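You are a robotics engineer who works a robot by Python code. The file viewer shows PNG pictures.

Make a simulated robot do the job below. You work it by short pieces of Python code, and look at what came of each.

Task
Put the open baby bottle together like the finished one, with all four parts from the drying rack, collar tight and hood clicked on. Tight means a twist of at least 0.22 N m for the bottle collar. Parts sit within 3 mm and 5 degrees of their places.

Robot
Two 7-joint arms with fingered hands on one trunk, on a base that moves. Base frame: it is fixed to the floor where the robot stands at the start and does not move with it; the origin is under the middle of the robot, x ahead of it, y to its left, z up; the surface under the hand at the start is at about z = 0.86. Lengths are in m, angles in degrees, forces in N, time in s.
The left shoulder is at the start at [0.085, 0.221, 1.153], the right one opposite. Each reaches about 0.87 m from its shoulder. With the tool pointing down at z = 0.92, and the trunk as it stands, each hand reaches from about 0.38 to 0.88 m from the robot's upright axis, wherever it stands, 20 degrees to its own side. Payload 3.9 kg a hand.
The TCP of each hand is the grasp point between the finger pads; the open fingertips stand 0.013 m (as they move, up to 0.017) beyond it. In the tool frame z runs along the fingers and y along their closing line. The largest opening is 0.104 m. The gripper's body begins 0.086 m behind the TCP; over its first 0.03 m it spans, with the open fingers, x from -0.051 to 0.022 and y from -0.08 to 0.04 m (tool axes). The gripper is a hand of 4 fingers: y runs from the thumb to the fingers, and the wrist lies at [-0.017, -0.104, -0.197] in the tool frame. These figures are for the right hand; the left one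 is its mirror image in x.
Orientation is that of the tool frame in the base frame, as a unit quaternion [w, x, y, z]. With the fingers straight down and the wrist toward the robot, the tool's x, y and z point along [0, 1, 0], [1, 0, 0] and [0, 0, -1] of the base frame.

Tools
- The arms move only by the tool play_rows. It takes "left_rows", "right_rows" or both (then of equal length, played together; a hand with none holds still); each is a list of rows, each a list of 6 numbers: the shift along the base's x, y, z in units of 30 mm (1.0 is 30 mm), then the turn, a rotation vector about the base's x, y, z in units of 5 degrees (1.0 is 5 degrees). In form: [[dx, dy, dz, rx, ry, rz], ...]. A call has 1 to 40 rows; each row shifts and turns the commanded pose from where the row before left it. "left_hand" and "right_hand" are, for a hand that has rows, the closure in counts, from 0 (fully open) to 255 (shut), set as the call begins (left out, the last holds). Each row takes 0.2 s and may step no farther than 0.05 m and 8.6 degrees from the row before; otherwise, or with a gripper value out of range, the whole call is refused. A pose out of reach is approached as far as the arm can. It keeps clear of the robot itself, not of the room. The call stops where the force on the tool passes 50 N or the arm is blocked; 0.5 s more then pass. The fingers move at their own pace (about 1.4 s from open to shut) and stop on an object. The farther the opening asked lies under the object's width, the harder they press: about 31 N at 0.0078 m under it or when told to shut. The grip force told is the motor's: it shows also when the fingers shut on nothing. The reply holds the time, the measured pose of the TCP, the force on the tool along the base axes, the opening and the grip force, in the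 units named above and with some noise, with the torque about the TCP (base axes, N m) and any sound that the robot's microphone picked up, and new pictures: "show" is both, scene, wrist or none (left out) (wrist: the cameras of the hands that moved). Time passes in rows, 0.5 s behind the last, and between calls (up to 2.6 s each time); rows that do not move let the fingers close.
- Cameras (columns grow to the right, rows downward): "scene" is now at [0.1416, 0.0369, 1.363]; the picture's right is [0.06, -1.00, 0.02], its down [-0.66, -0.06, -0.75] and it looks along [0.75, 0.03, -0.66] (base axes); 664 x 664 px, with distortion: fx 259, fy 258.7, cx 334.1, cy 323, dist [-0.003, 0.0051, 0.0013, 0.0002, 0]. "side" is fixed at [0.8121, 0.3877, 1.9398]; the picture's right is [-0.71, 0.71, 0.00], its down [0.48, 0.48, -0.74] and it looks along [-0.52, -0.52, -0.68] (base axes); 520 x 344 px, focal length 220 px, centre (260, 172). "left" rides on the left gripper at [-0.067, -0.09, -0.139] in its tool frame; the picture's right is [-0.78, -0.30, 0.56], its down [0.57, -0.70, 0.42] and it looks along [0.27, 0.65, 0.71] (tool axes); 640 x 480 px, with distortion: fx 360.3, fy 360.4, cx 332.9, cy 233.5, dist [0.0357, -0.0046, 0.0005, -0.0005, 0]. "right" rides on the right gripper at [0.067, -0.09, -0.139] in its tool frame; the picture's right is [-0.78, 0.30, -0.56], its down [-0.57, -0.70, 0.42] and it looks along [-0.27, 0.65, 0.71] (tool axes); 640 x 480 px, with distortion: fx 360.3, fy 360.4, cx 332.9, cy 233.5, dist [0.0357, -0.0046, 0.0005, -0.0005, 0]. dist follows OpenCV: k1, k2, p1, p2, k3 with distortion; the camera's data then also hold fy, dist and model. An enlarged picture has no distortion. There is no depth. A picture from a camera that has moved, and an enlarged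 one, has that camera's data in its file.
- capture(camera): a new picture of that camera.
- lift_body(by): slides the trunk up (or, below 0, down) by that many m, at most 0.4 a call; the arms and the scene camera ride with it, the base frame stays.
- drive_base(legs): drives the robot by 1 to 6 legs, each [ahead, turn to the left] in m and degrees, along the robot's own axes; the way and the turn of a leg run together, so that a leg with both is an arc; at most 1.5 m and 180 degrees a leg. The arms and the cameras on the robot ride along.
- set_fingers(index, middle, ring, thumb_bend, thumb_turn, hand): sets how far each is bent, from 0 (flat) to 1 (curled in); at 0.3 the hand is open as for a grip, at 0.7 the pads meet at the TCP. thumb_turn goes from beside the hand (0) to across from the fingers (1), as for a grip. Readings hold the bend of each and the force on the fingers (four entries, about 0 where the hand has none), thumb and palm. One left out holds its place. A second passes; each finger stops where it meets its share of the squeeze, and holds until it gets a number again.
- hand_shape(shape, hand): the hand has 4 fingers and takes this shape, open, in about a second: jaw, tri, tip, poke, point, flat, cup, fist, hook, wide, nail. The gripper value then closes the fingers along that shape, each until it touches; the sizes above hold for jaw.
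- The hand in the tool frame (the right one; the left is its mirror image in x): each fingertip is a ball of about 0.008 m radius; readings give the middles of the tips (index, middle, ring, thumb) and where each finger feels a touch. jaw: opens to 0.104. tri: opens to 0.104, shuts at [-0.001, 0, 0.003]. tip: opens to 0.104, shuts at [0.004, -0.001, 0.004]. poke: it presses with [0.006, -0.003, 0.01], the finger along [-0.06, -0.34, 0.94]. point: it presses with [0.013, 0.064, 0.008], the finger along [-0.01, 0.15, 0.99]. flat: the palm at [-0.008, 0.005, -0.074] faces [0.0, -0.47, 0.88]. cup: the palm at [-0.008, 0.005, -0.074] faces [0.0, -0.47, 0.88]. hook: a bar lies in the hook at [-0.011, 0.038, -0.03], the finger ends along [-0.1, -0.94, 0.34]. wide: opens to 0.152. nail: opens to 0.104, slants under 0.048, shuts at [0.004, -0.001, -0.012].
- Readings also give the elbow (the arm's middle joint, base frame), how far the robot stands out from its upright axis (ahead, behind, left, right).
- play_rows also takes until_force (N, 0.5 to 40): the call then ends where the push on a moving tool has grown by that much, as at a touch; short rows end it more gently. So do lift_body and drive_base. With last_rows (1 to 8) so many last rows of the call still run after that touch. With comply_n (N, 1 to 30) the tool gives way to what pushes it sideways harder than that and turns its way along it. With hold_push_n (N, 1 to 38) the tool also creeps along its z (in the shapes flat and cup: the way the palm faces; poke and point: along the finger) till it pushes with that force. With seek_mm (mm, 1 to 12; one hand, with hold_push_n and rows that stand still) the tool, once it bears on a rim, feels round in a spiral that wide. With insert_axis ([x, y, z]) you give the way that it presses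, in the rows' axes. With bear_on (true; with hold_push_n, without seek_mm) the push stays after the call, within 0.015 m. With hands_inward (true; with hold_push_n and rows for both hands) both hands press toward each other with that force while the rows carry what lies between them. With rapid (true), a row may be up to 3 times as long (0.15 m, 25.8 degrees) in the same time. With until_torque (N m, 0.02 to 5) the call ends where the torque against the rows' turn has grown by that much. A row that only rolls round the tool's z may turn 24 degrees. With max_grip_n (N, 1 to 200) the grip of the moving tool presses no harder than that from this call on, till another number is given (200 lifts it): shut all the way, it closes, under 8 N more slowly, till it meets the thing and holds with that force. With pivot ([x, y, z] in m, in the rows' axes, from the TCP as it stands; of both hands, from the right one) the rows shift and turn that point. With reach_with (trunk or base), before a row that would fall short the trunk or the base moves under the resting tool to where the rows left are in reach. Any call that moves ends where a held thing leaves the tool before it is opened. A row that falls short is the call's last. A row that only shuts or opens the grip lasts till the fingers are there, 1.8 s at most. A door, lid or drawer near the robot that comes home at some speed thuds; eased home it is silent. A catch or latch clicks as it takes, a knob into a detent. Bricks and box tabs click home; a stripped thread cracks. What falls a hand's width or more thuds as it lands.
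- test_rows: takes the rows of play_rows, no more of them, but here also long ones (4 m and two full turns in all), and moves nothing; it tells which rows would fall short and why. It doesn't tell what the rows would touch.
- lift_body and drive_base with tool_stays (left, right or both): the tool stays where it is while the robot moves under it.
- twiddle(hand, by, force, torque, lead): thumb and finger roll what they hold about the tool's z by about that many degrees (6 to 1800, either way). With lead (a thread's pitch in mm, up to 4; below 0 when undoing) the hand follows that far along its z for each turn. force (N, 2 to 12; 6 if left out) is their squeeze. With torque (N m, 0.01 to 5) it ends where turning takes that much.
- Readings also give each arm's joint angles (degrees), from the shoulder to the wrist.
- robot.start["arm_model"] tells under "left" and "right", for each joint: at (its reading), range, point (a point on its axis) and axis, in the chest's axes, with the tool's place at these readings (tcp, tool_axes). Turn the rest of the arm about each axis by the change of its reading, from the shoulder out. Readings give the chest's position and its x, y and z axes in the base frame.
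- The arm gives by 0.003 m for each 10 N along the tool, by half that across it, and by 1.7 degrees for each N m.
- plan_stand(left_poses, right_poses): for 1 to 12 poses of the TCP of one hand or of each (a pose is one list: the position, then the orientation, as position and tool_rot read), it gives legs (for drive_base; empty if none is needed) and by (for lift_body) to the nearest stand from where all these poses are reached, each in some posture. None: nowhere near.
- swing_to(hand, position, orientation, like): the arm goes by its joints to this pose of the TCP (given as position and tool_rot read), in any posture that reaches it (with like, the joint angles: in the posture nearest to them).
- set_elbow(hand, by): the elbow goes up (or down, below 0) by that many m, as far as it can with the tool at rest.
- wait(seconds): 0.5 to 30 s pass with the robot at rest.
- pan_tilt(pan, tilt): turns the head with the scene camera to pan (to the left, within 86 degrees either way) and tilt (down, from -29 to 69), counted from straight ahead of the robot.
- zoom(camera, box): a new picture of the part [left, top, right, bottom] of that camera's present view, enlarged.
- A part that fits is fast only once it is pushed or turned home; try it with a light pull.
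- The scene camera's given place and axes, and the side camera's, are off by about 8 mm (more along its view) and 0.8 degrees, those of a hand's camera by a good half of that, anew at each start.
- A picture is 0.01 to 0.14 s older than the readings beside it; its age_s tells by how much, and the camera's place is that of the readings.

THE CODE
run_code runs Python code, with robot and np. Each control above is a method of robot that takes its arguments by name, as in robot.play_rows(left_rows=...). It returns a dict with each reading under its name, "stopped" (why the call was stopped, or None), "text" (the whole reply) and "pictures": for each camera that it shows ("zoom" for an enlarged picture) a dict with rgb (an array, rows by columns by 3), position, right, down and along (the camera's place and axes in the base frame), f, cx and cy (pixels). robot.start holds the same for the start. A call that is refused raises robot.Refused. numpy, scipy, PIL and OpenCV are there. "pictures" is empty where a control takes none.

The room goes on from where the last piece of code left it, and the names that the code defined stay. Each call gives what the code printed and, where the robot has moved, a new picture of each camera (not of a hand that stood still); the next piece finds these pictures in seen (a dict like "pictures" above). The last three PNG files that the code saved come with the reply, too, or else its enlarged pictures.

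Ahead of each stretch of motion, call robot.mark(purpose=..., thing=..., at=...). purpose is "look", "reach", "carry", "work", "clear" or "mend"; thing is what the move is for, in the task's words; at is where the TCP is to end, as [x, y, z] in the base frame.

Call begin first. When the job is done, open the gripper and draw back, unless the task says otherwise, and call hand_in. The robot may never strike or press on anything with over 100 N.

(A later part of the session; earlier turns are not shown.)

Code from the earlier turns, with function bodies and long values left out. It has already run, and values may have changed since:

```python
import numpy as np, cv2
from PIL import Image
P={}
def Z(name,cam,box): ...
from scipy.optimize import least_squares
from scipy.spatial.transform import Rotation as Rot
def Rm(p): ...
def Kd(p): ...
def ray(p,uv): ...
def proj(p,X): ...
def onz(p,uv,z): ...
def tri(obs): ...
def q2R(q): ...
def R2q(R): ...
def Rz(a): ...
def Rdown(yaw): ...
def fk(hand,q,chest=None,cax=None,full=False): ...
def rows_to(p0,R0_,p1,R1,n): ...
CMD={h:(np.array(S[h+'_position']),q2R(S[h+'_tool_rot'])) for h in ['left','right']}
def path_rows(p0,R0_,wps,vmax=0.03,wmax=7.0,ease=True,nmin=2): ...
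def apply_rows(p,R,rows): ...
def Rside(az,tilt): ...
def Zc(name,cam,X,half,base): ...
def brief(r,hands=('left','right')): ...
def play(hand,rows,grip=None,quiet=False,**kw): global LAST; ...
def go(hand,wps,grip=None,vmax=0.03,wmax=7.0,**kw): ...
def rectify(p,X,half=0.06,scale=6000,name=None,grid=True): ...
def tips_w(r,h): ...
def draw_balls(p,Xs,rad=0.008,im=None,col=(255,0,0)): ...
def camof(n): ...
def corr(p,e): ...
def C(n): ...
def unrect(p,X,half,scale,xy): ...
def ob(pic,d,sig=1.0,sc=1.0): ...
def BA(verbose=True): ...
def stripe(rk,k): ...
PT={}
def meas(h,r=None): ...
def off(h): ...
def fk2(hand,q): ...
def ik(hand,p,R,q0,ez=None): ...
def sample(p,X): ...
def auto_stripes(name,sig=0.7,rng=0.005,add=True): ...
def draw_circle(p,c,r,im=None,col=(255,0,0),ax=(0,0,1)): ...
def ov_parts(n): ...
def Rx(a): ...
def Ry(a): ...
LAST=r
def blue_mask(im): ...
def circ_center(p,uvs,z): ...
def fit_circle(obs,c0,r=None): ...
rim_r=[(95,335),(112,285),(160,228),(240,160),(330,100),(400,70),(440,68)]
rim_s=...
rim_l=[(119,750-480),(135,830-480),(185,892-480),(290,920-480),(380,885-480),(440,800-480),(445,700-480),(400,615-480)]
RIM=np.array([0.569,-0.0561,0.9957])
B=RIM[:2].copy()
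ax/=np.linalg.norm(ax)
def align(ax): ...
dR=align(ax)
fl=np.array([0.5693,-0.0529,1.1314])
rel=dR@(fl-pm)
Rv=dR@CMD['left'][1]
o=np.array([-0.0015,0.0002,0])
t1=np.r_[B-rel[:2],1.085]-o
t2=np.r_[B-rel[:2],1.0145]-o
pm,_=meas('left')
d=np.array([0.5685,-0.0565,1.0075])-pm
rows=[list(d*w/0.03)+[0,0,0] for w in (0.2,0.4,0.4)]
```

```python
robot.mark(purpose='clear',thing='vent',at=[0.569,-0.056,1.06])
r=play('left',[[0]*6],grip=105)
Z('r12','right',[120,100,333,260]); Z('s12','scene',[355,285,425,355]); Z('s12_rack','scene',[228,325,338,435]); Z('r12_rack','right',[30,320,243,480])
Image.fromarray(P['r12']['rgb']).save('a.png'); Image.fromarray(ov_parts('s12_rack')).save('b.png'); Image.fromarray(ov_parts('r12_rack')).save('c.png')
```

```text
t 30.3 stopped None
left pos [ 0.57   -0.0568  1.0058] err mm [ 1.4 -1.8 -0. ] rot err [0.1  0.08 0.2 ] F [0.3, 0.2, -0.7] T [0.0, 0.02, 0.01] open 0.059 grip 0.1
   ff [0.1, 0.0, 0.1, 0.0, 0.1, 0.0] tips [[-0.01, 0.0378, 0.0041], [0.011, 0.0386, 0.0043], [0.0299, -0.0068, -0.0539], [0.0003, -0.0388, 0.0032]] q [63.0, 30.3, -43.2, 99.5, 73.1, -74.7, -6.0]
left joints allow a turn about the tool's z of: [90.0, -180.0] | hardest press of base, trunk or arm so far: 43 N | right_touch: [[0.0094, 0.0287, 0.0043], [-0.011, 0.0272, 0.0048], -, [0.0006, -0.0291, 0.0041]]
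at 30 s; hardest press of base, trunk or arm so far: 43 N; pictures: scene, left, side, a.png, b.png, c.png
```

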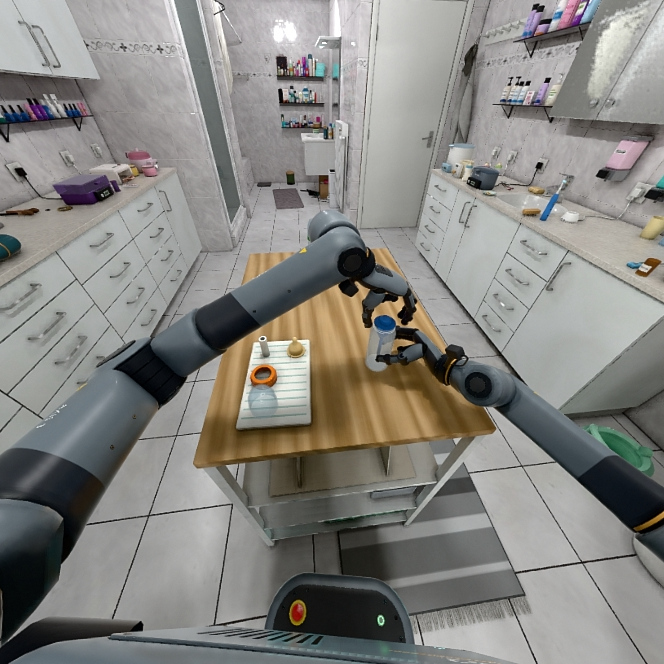

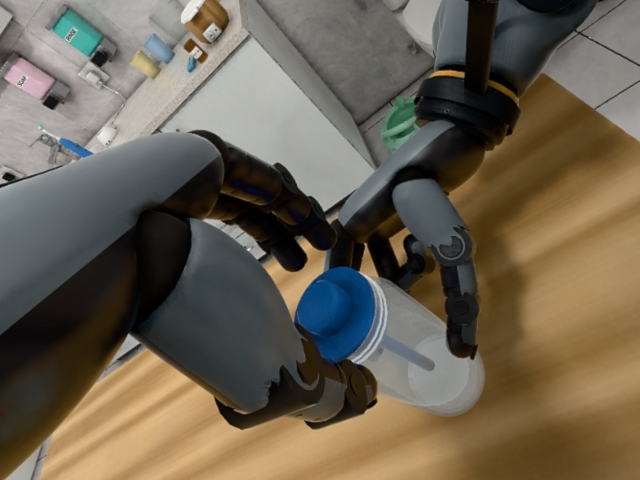

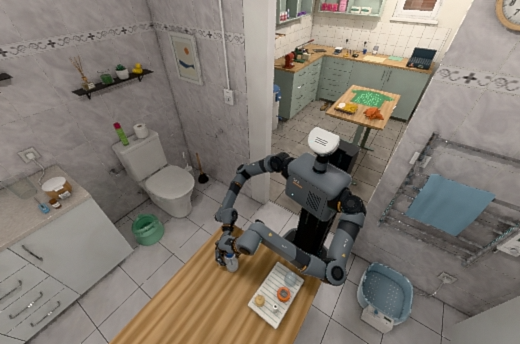

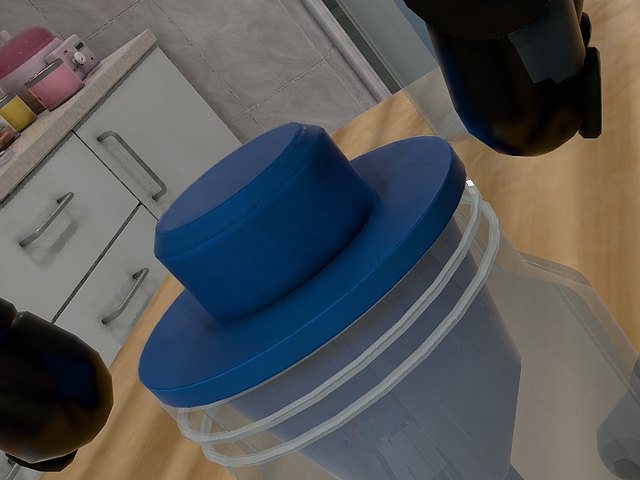

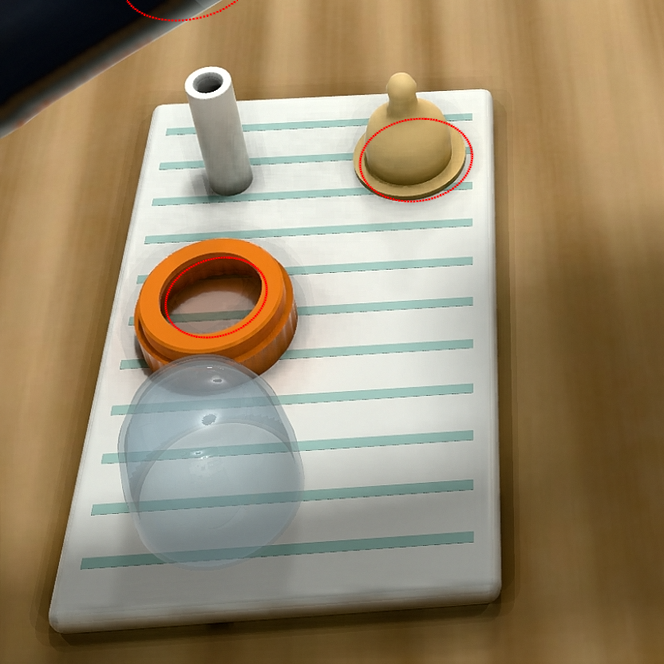

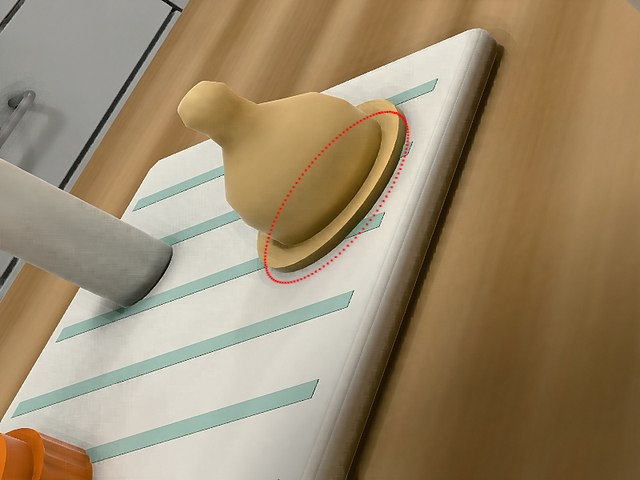

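```python
T=onz(C('s12_rack'),proj(C('s12_rack'),PT['teatfl'])+[-7,-4.5],0.8735); print(T,onz(C('r12_rack'),proj(C('r12_rack'),PT['teatfl'])+[-8,-15],0.8735))
RL=Rdown(-45)@Rx(-1.5)
robot.mark(purpose='reach',thing='teat',at=[float(T[0]),float(T[1]),0.888])
p0,Rc=CMD['left']
r=go('left',[(p0+[0,0,0.035],Rc),(np.array([0.577,0.04,1.045]),Rdown(-62)),(np.r_[T[0],T[1]-0.01,0.995],RL),(np.r_[T[:2],0.94],RL)],grip=112,vmax=0.035)
Z('l13','left',[290,230,490,400]); Z('r13','right',[30,280,243,440]); Z('s13','scene',[262,300,332,370])
PT['teatfl']=T
Image.fromarray(ov_parts('l13')).save('a.png'); Image.fromarray(draw_balls(C('r13'),tips_w(LAST,'left'),im=ov_parts('r13'))).save('b.png'); Image.fromarray(ov_parts('s13')).save('c.png')
```

```text
[0.5855 0.1527 0.8735] [0.5885 0.1566 0.8735]
t 33.1 stopped None
left pos [0.5855 0.1538 0.9403] err mm [0.  1.1 0.3] rot err [-0.16 -0.19 -0.08] F [-0.9, -0.7, 0.7] T [0.01, 0.01, -0.02] open 0.0578 grip 0.1
   ff [0.0, 0.0, 0.0, 0.0, 0.1, 0.1] tips [[-0.0101, 0.0369, 0.0038], [0.011, 0.0371, 0.0042], [0.0299, -0.0068, -0.0539], [0.0, -0.0385, 0.0031]] q [38.7, 54.1, -32.3, 115.1, 64.0, -70.4, 8.2]
left joints allow a turn about the tool's z of: [180.0, -150.0] | hardest press of base, trunk or arm so far: 43 N | right_touch: [[0.0097, 0.0284, 0.0042], [-0.0109, 0.0273, 0.0046], -, [0.0013, -0.0283, 0.0042]]
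at 33 s; hardest press of base, trunk or arm so far: 43 N; pictures: scene, left, side, a.png, b.png, c.png
```

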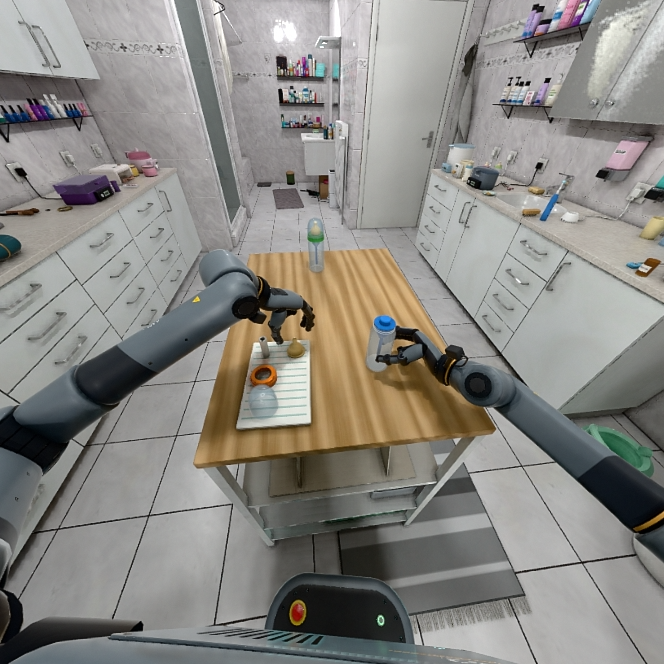

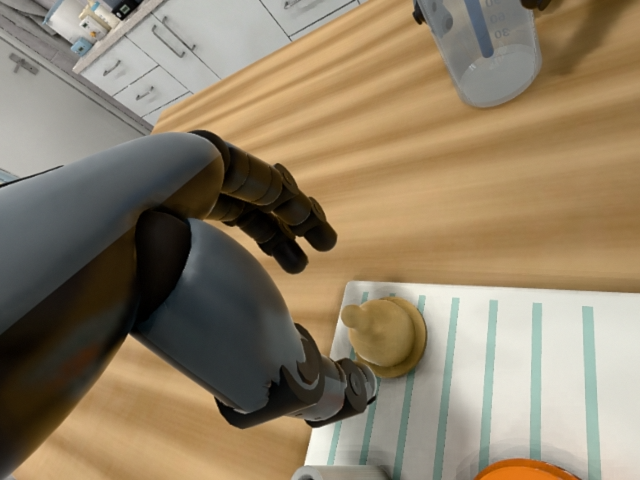

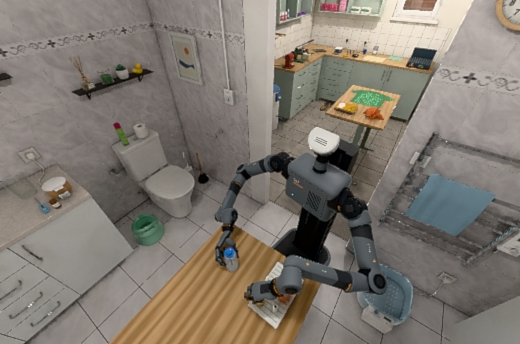

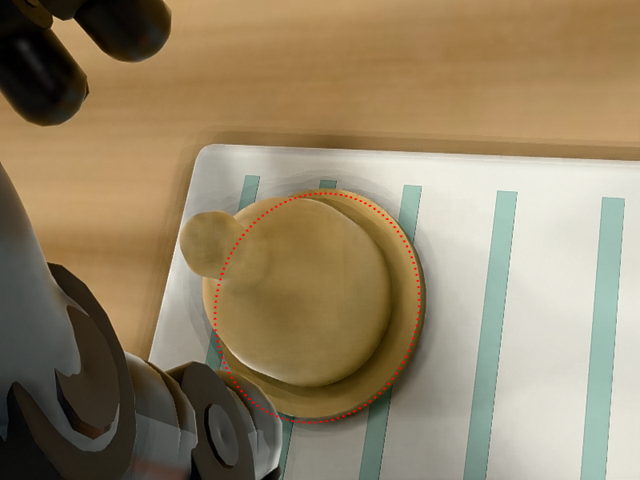

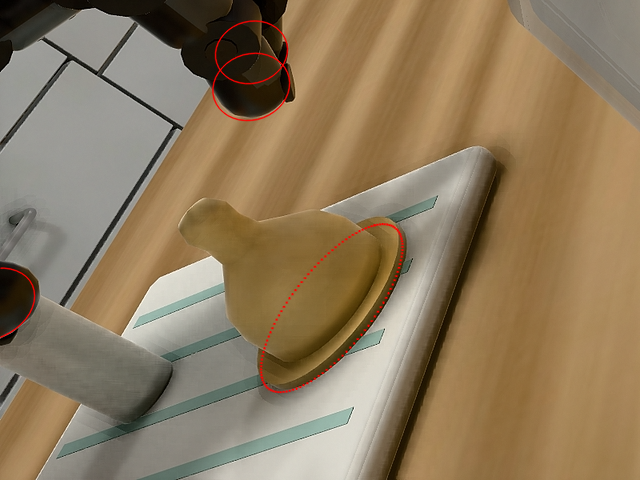

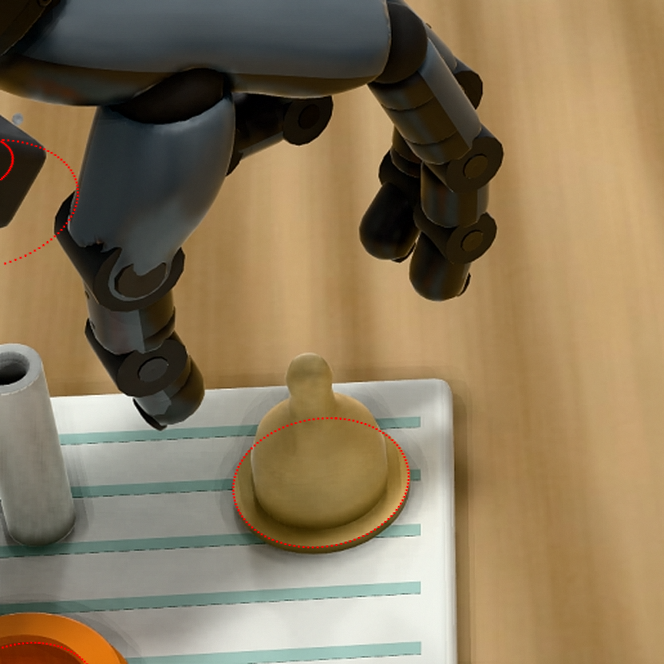

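```python
gt=np.array([0.5857,0.1526,0.885])-RL@np.array([0.001,0.0005,0.0035])
r=go('left',[(gt-[0,0.0005,0.0005],RL)],grip=135,vmax=0.015,quiet=True); print(meas('left')[0]-gt, r['left_finger forces'])
r=play('left',[[0]*6]*6,grip=255,max_grip_n=8)
Z('l14','left',[240,200,440,400]); Z('r14','right',[30,280,243,440]); Z('s14','scene',[262,300,332,370]);
```

```text
[ 0.     -0.0006 -0.0003] [0.1, 0.1, 0.1, 0.0, 0.0, 0.0]
t 37.6 stopped None
left pos [0.5844 0.1514 0.8879] err mm [-0.2 -0.4 -0.1] rot err [-0.16 -0.19 -0.08] F [-0.2, -0.4, 0.3] T [-0.01, -0.01, 0.0] open 0.0306 grip 7.8
   ff [3.7, 3.3, 0.1, 0.0, 6.7, 0.1] tips [[-0.0088, 0.0213, 0.004], [0.0109, 0.022, 0.0029], [0.031, -0.0049, -0.0631], [0.0001, -0.0234, 0.0018]] q [34.6, 52.0, -35.4, 113.2, 59.0, -65.6, 6.8]
left joints allow a turn about the tool's z of: [180.0, -150.0] | hardest press of base, trunk or arm so far: 43 N | left_touch: [[-0.0064, 0.0156, 0.0029], [0.0106, 0.017, 0.0024], -, [0.0013, -0.0165, 0.0026]] | right_touch: [[0.0097, 0.0286, 0.0039], [-0.0113, 0.0273, 0.0049], -, [0.0007, -0.0297, 0.0037]]
at 38 s; hardest press of base, trunk or arm so far: 43 N; pictures: scene, left, side, 126_zoom.png, 127_zoom.png, 128_zoom.png
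```

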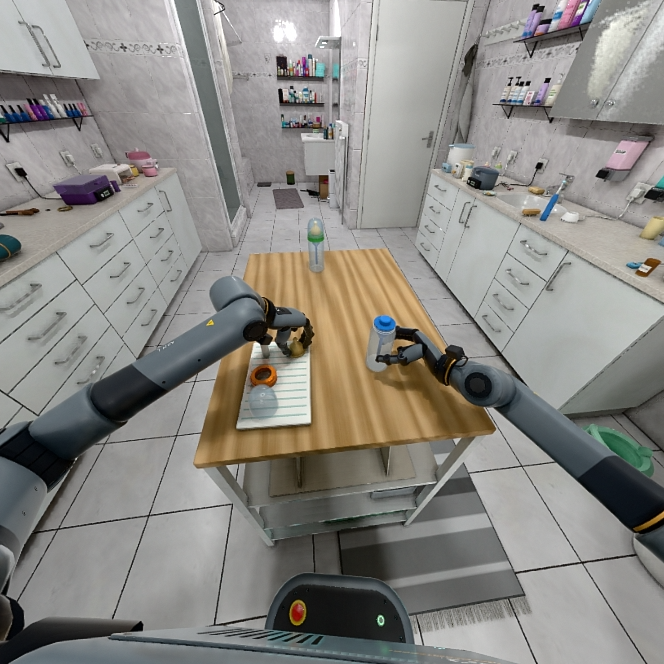

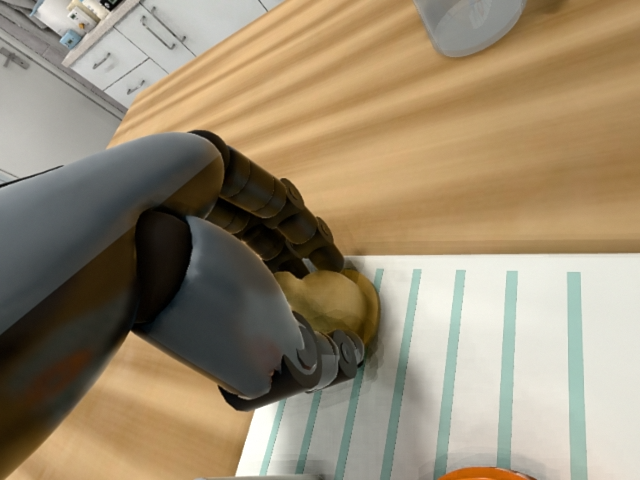

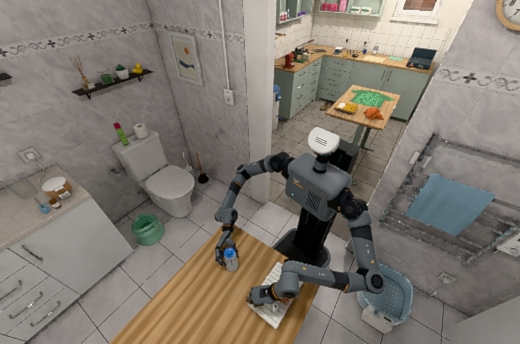

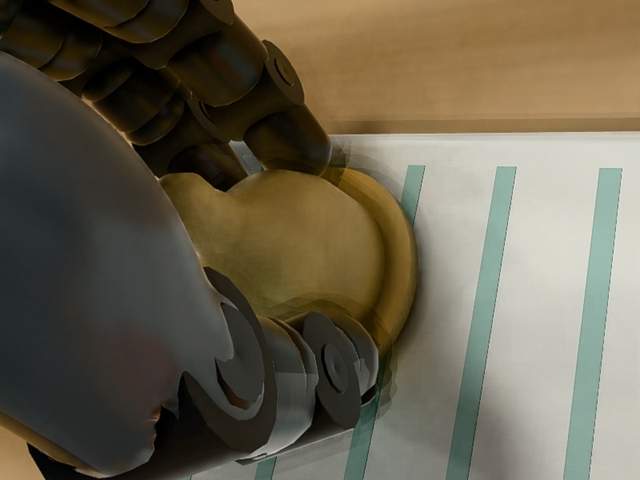

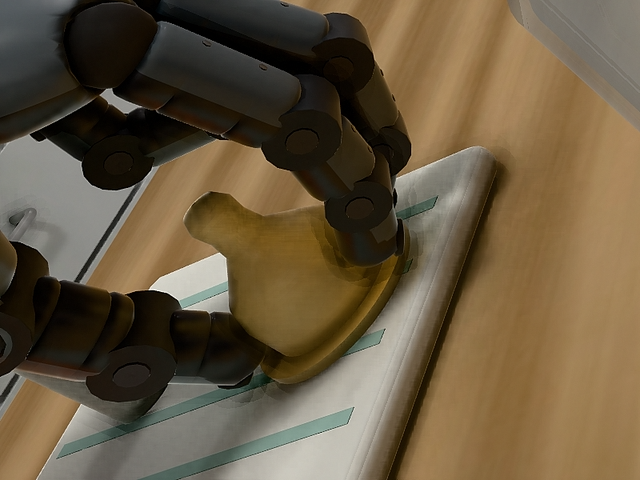

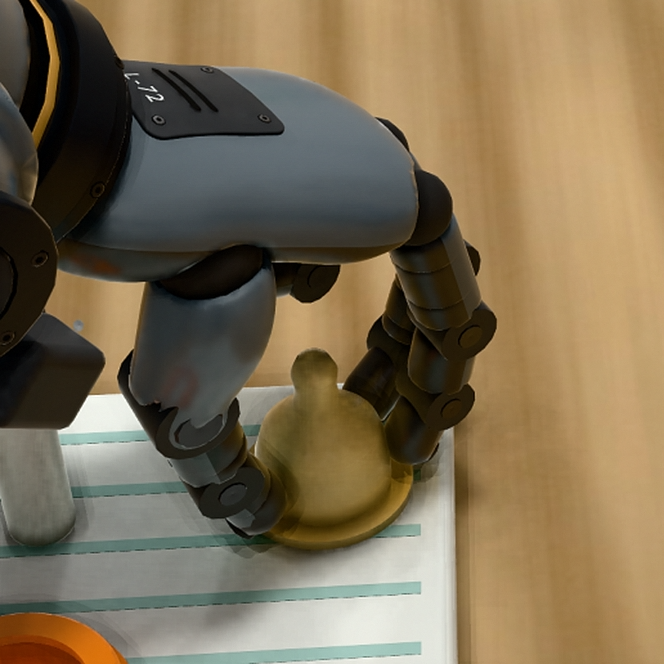

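```python
robot.mark(purpose='carry',thing='teat',at=[float(B[0]),float(B[1]),1.016])
p0,Rc=CMD['left']; RL=Rdown(-75)@Rx(-1.5)
r=go('left',[(p0+[0,0,0.05],Rc),(np.array([0.58,0.10,1.02]),Rdown(-55)@Rx(-1.5)),(np.array([0.572,0.0,1.055]),Rdown(-70)@Rx(-1.5)),(np.r_[B[0]-0.001,B[1],1.04],RL)],vmax=0.03)
Z('l15','left',[250,230,450,400]); Z('r15','right',[40,40,333,260]); Z('s15','scene',[355,280,425,350])
Image.fromarray(np.hstack([P['l15']['rgb'],P['r15']['rgb']])).save('a.png'); Image.fromarray(P['s15']['rgb']).save('b.png')
rectify(C('r15'),np.r_[B,1.02],0.04,10000,'c.png');
```

```text
t 41.4 stopped None
left pos [ 0.569  -0.0578  1.041 ] err mm [ 1.  -1.7  1. ] rot err [ 0.24 -0.12  0.18] F [-0.8, 0.1, -0.3] T [0.01, -0.02, 0.01] open 0.0306 grip 8.0
   ff [3.2, 3.7, 0.0, 0.1, 6.7, 0.0] tips [[-0.0088, 0.0213, 0.004], [0.0109, 0.022, 0.0036], [0.0302, -0.0054, -0.0648], [0.0025, -0.0239, 0.0023]] q [68.3, 29.2, -41.8, 95.9, 77.2, -79.6, -4.8]
left joints allow a turn about the tool's z of: [80.0, -170.0] | hardest press of base, trunk or arm so far: 43 N | left_touch: [[-0.0058, 0.0159, 0.0026], [0.0105, 0.0165, 0.0029], -, [0.0019, -0.0171, 0.0024]] | right_touch: [[0.0092, 0.0294, 0.0039], [-0.0113, 0.0283, 0.0046], -, [0.0, -0.0283, 0.0035]]
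at 41 s; hardest press of base, trunk or arm so far: 43 N; pictures: scene, left, side, a.png, b.png, c.png
```

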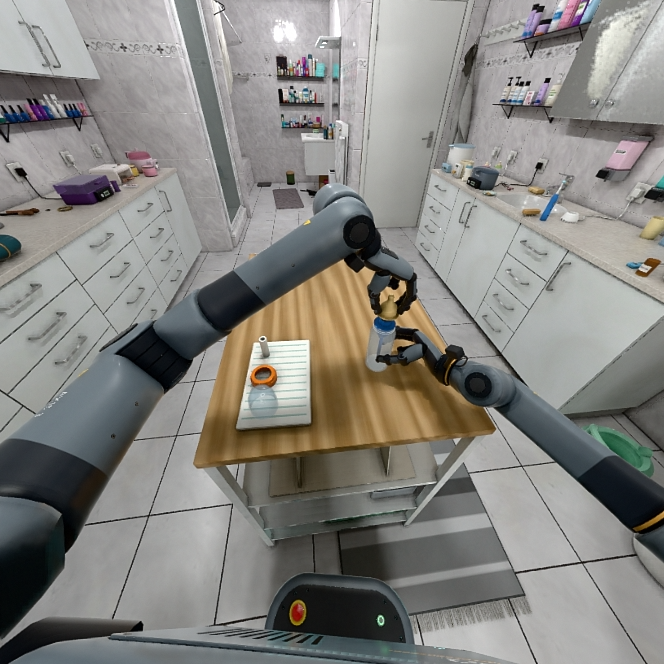

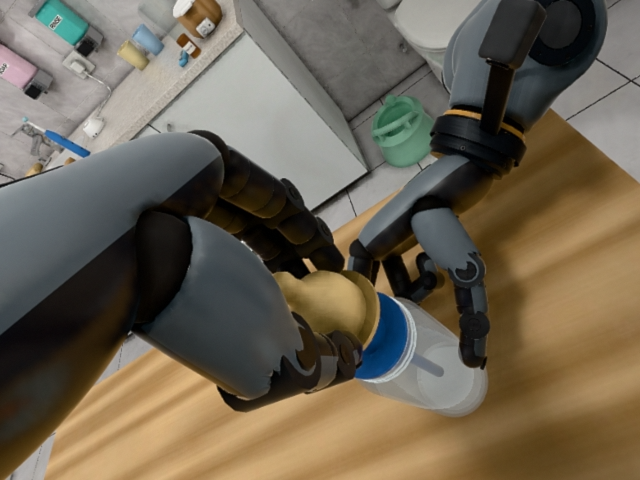

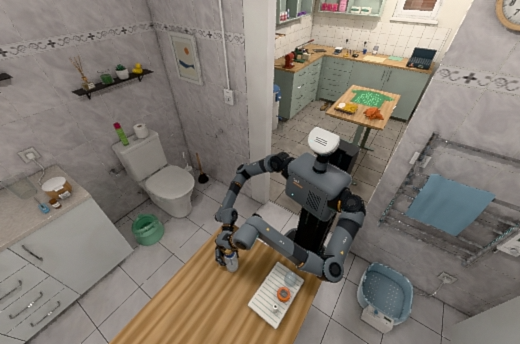

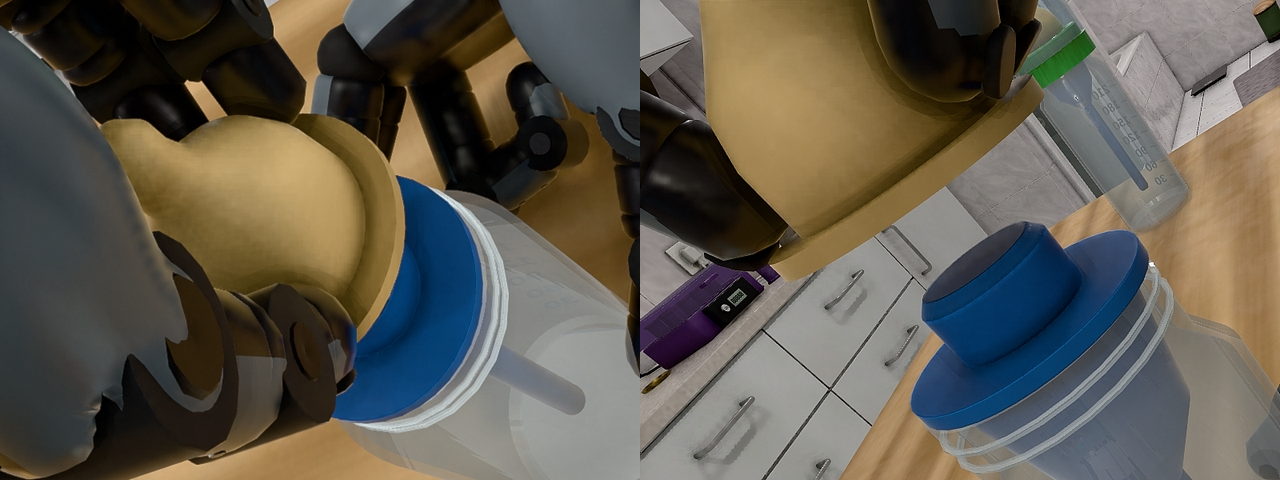

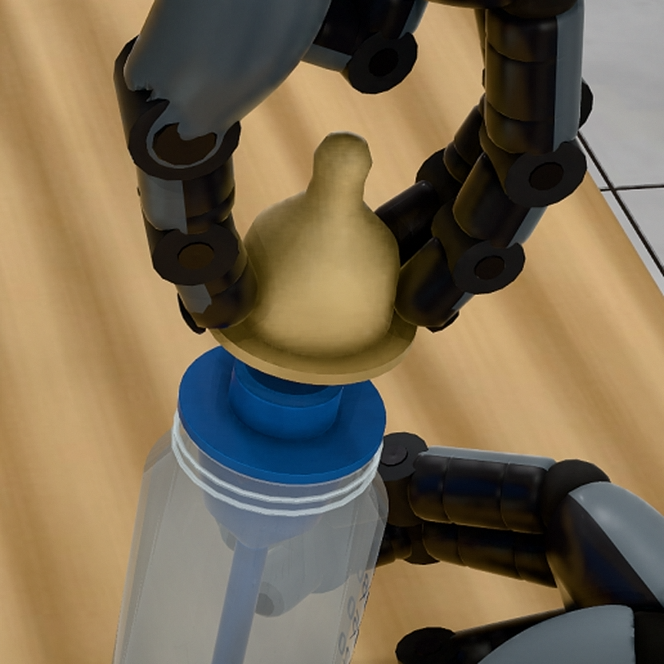

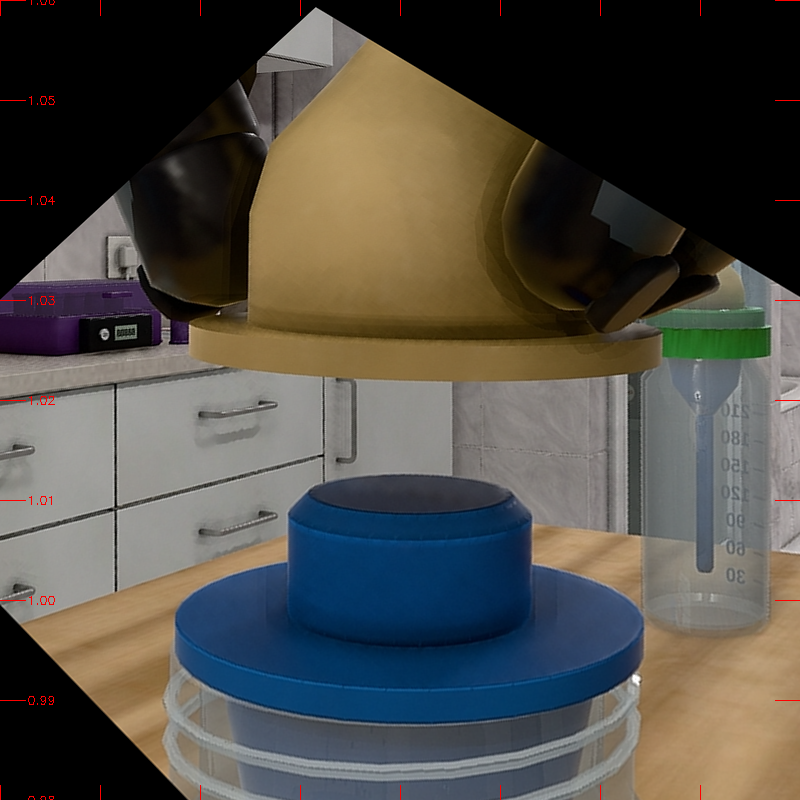

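```python
im,us=rectify(C('s15'),np.r_[B,1.02],0.05,8000,'a.png'); _,ur=rectify(C('r15'),np.r_[B,1.02],0.04,1000)
im,ul=rectify(C('l15'),np.r_[B,1.01],0.06,7000,'b.png'); print(us,ur,ul)
```

```text
[-0.2032 -0.9791  0.    ] [ 0.6481 -0.7616  0.    ] [-0.6043 -0.7967  0.    ]
at 41 s; hardest press of base, trunk or arm so far: 43 N; pictures: a.png, b.png
```

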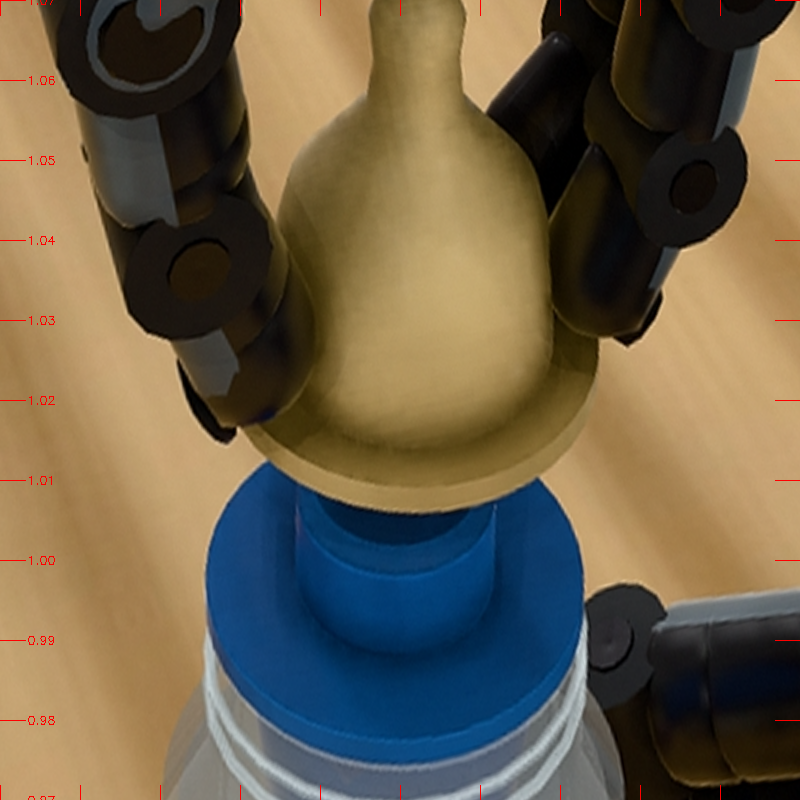

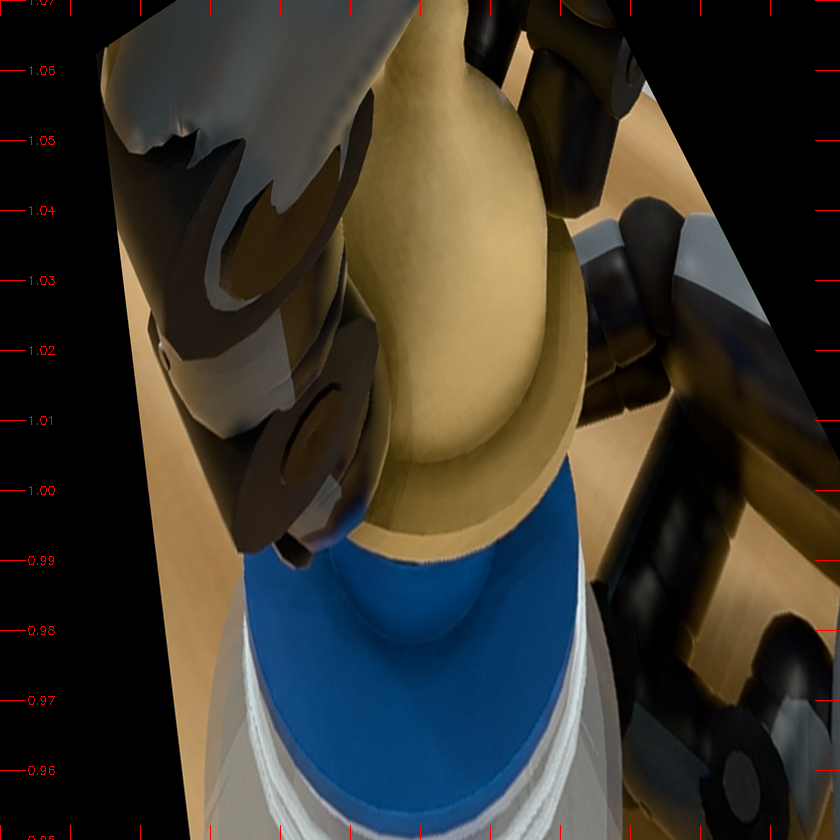

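```python
rows=[[-0.0006/0.03,0.0019/0.03,-0.004/0.03,0,0,0]]+[[0,0,-0.005/0.03,0,0,0]]*3+[[0,0,-0.003/0.03,0,0,0]]+[[0,0,-0.0015/0.03,0,0,0]]*3
r=play('left',rows,until_force=2.5)
Z('r16','right',[90,80,333,262]); Z('s16','scene',[355,285,425,355])
rectify(C('r16'),np.r_[B,1.005],0.04,10000,'a.png'); rectify(C('s16'),np.r_[B,1.005],0.05,8000,'b.png');
```

```text
t 43.4 stopped None
left pos [ 0.567  -0.0542  1.0137] err mm [-0.4  0.   0.2] rot err [ 0.13 -0.13  0.18] F [-0.5, -0.1, 1.6] T [0.03, 0.0, 0.0] open 0.0306 grip 8.3
   ff [3.5, 3.5, 0.0, 0.0, 6.8, 0.0] tips [[-0.0088, 0.0213, 0.004], [0.0109, 0.022, 0.0036], [0.0302, -0.0054, -0.0648], [0.0016, -0.023, 0.0016]] q [65.3, 29.6, -43.0, 97.1, 75.4, -77.6, -5.6]
left joints allow a turn about the tool's z of: [80.0, -170.0] | hardest press of base, trunk or arm so far: 43 N | left_touch: [[-0.0067, 0.0163, 0.0034], [0.0094, 0.0179, 0.0018], -, [0.0019, -0.0172, 0.0017]] | right_touch: [[0.0107, 0.029, 0.0045], [-0.0113, 0.0282, 0.0043], -, [0.0008, -0.0287, 0.0041]]
at 43 s; hardest press of base, trunk or arm so far: 43 N; pictures: scene, left, side, a.png, b.png
```

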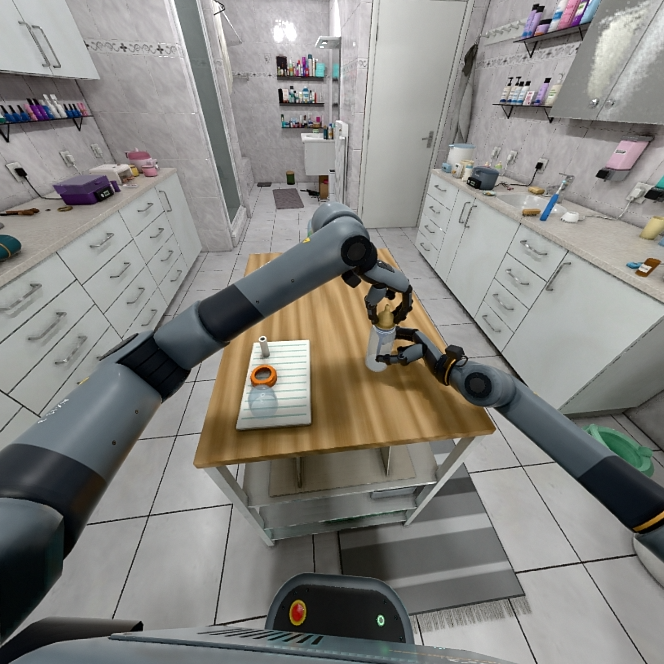

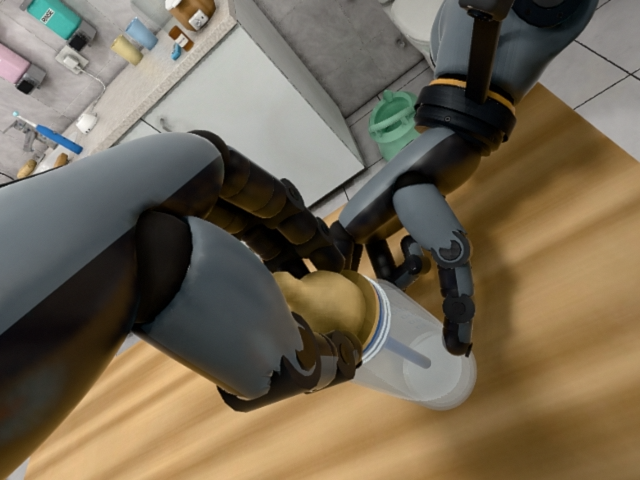

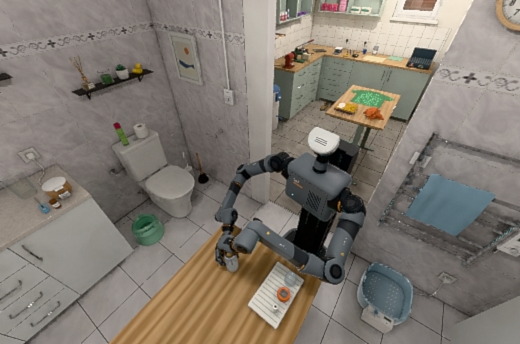

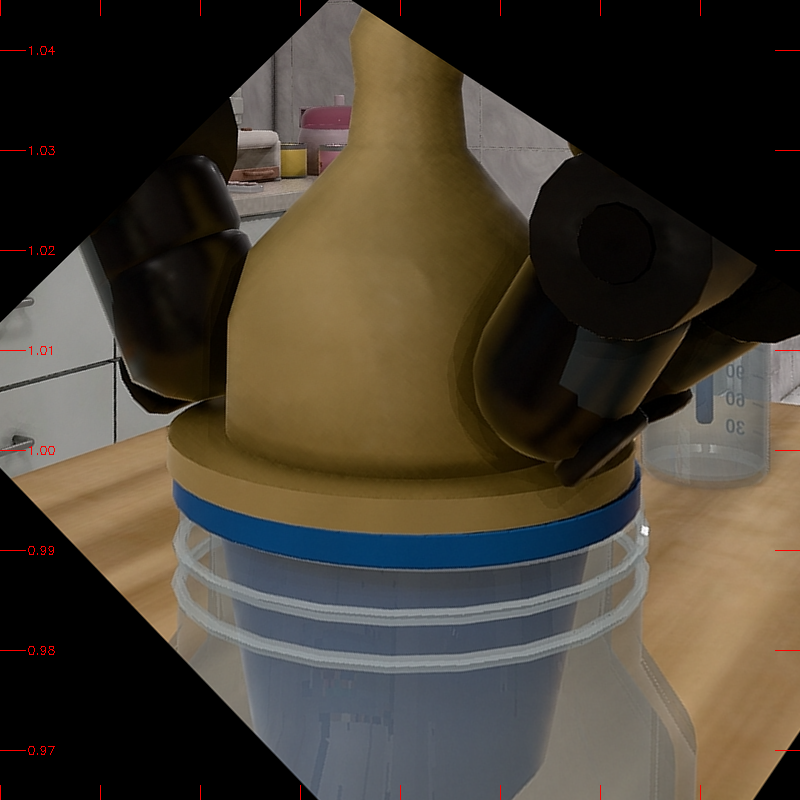

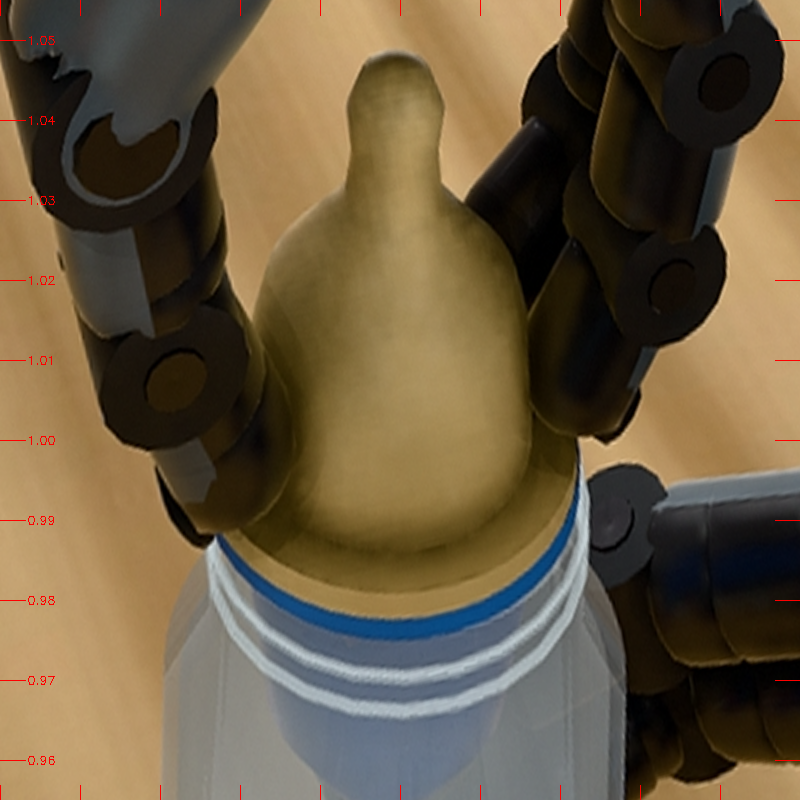

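```python
Cc=onz(C('s12_rack'),proj(C('s12_rack'),PT['coltop'])+[-1.5,-3.5],0.8927); print(Cc); PT['coltop']=Cc
robot.mark(purpose='clear',thing='teat',at=[float(B[0]),float(B[1]),1.07])
p0,Rc=CMD['left']
rows=[[0]*6]*2+[[0,0,0.3,0,0,0],[0,0,0.6,0,0,0],[0,0,0.8,0,0,0]]
r=play('left',rows,grip=65,quiet=True)
robot.mark(purpose='reach',thing='collar',at=[float(Cc[0]),float(Cc[1]),0.885])
RL=Rdown(-80)@Rx(-1.0)
p0,Rc=CMD['left']
r=go('left',[(p0+[-0.004,0.02,0.012],Rc),(np.array([0.52,0.12,1.05]),RL),(np.r_[Cc[0],Cc[1]-0.005,0.985],RL),(np.r_[Cc[:2],0.935],RL)],vmax=0.035)
Z('l17','left',[270,210,510,410]); Z('s17','scene',[228,335,308,415]); Z('r17','right',[90,80,333,262])
Image.fromarray(ov_parts('l17')).save('a.png'); Image.fromarray(draw_balls(C('s17'),tips_w(LAST,'left'),im=ov_parts('s17'))).save('b.png'); rectify(C('r17'),np.r_[B,1.005],0.04,10000,'c.png');
```

```text
[0.4934 0.2083 0.8927]
t 48.9 stopped None
left pos [0.4952 0.2071 0.935 ] err mm [ 1.8 -1.2  0. ] rot err [ 0.09 -0.13 -0.01] F [-0.5, 0.5, -0.4] T [0.0, -0.01, 0.01] open 0.0767 grip 0.1
   ff [0.0, 0.0, 0.1, 0.0, 0.0, 0.0] tips [[-0.0105, 0.0461, 0.0037], [0.0112, 0.0459, 0.0039], [0.0303, -0.0064, -0.0545], [0.0001, -0.0466, 0.0028]] q [26.0, 60.2, -15.2, 120.3, 93.0, -81.5, -32.6]
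left joints allow a turn about the tool's z of: [160.0, -170.0] | hardest press of base, trunk or arm so far: 43 N | right_touch: [[0.0102, 0.0291, 0.0035], [-0.0102, 0.0276, 0.0048], -, [0.0004, -0.0279, 0.0035]]
at 49 s; hardest press of base, trunk or arm so far: 43 N; pictures: scene, left, side, a.png, b.png, c.png
```

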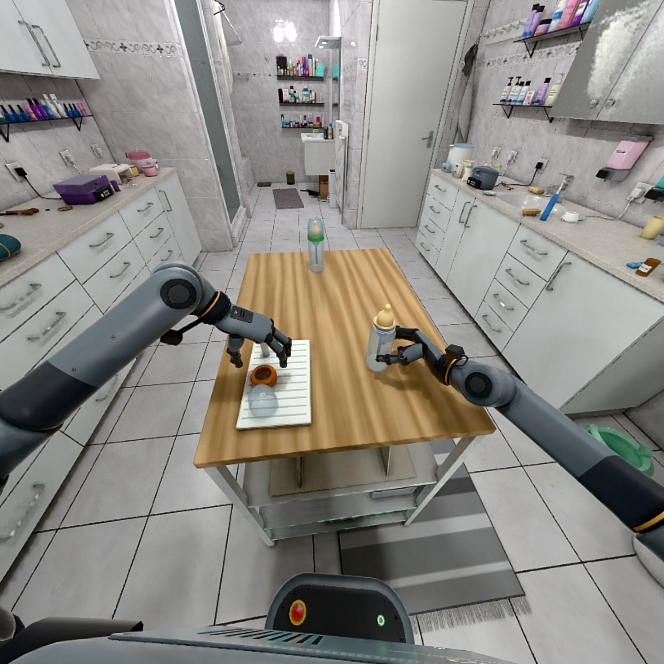

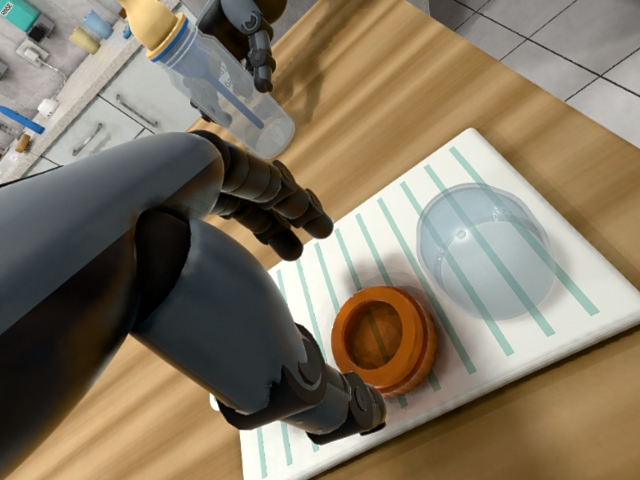

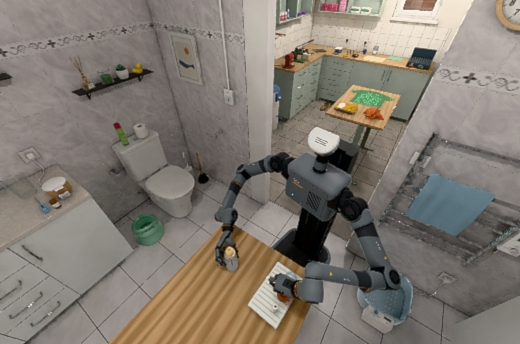

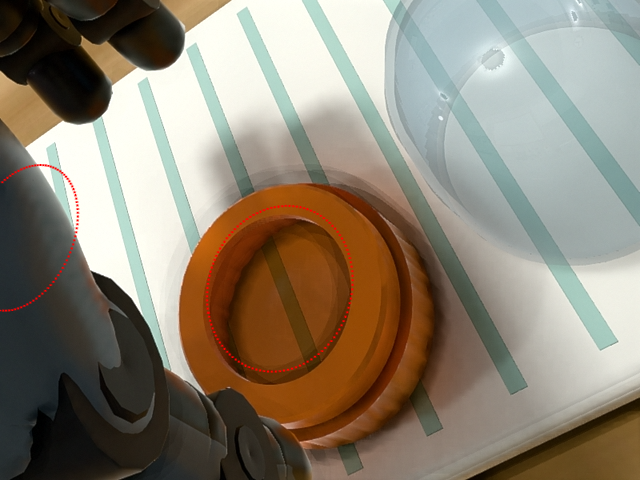

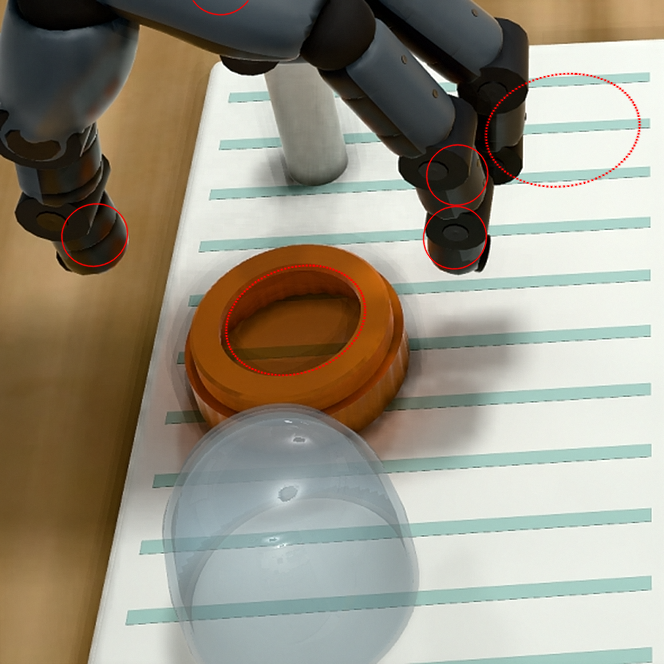

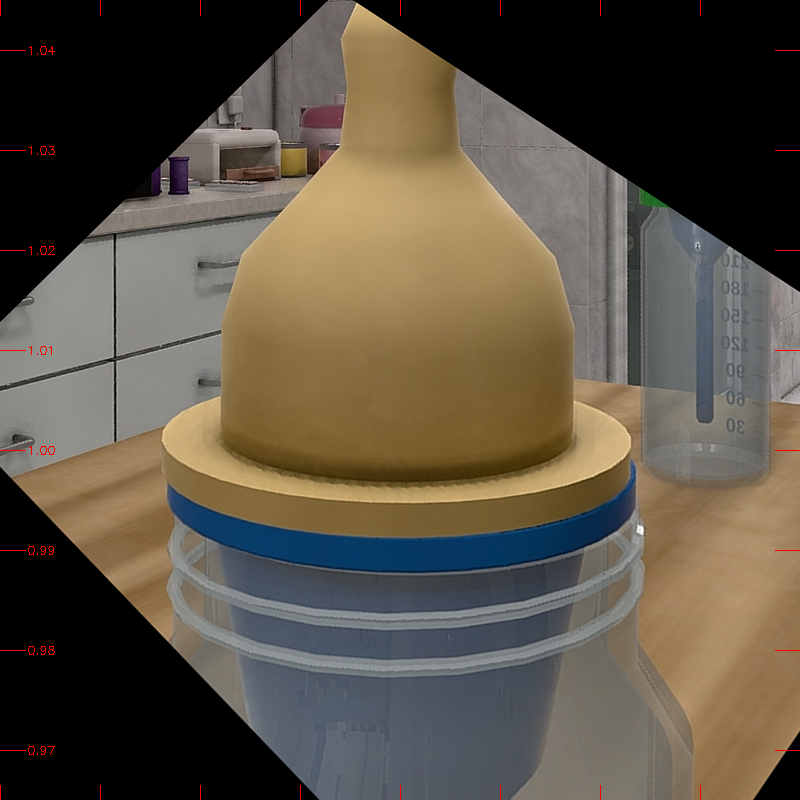

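```python
gc=np.array([0.4936,0.2095,0.8817])-RL@np.array([0.0003,0.0003,0.0035])
r=go('left',[(gc-[0.0008,-0.0003,0],RL)],grip=80,vmax=0.015,quiet=True); print(meas('left')[0]-gc, r['left_finger forces'],r['left_contact_force'])
r=play('left',[[0]*6]*5,grip=255,max_grip_n=14)
Z('l18','left',[240,200,480,400]); Z('s18','scene',[228,335,308,415]);
```

```text
[ 0.0001 -0.0018  0.0021] [0.0, 0.0, 0.1, 0.0, 0.0, 0.0] [-0.4, 0.2, -0.5]
t 53.1 stopped None
left pos [0.4934 0.208  0.8873] err mm [ 1.  -2.1  2.1] rot err [ 0.09 -0.13  0.1 ] F [-0.2, -0.2, -0.7] T [0.0, -0.01, 0.0] open 0.0497 grip 13.8
   ff [6.4, 7.3, 0.0, 0.0, 13.5, 0.1] tips [[-0.0099, 0.0329, 0.0041], [0.0103, 0.0344, 0.0043], [0.0299, -0.0057, -0.0635], [0.0003, -0.0339, 0.0031]] q [21.5, 58.6, -18.1, 119.3, 88.6, -77.7, -36.5]
left joints allow a turn about the tool's z of: [160.0, -120.0] | hardest press of base, trunk or arm so far: 43 N | left_touch: [[-0.0084, 0.0265, 0.0043], [0.0099, 0.0289, 0.0048], -, [0.0004, -0.0296, 0.0028]] | right_touch: [[0.0097, 0.0284, 0.0046], [-0.0103, 0.0283, 0.0048], -, [0.0006, -0.0289, 0.005]]
at 53 s; hardest press of base, trunk or arm so far: 43 N; pictures: scene, left, side, 147_zoom.png, 148_zoom.png
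```

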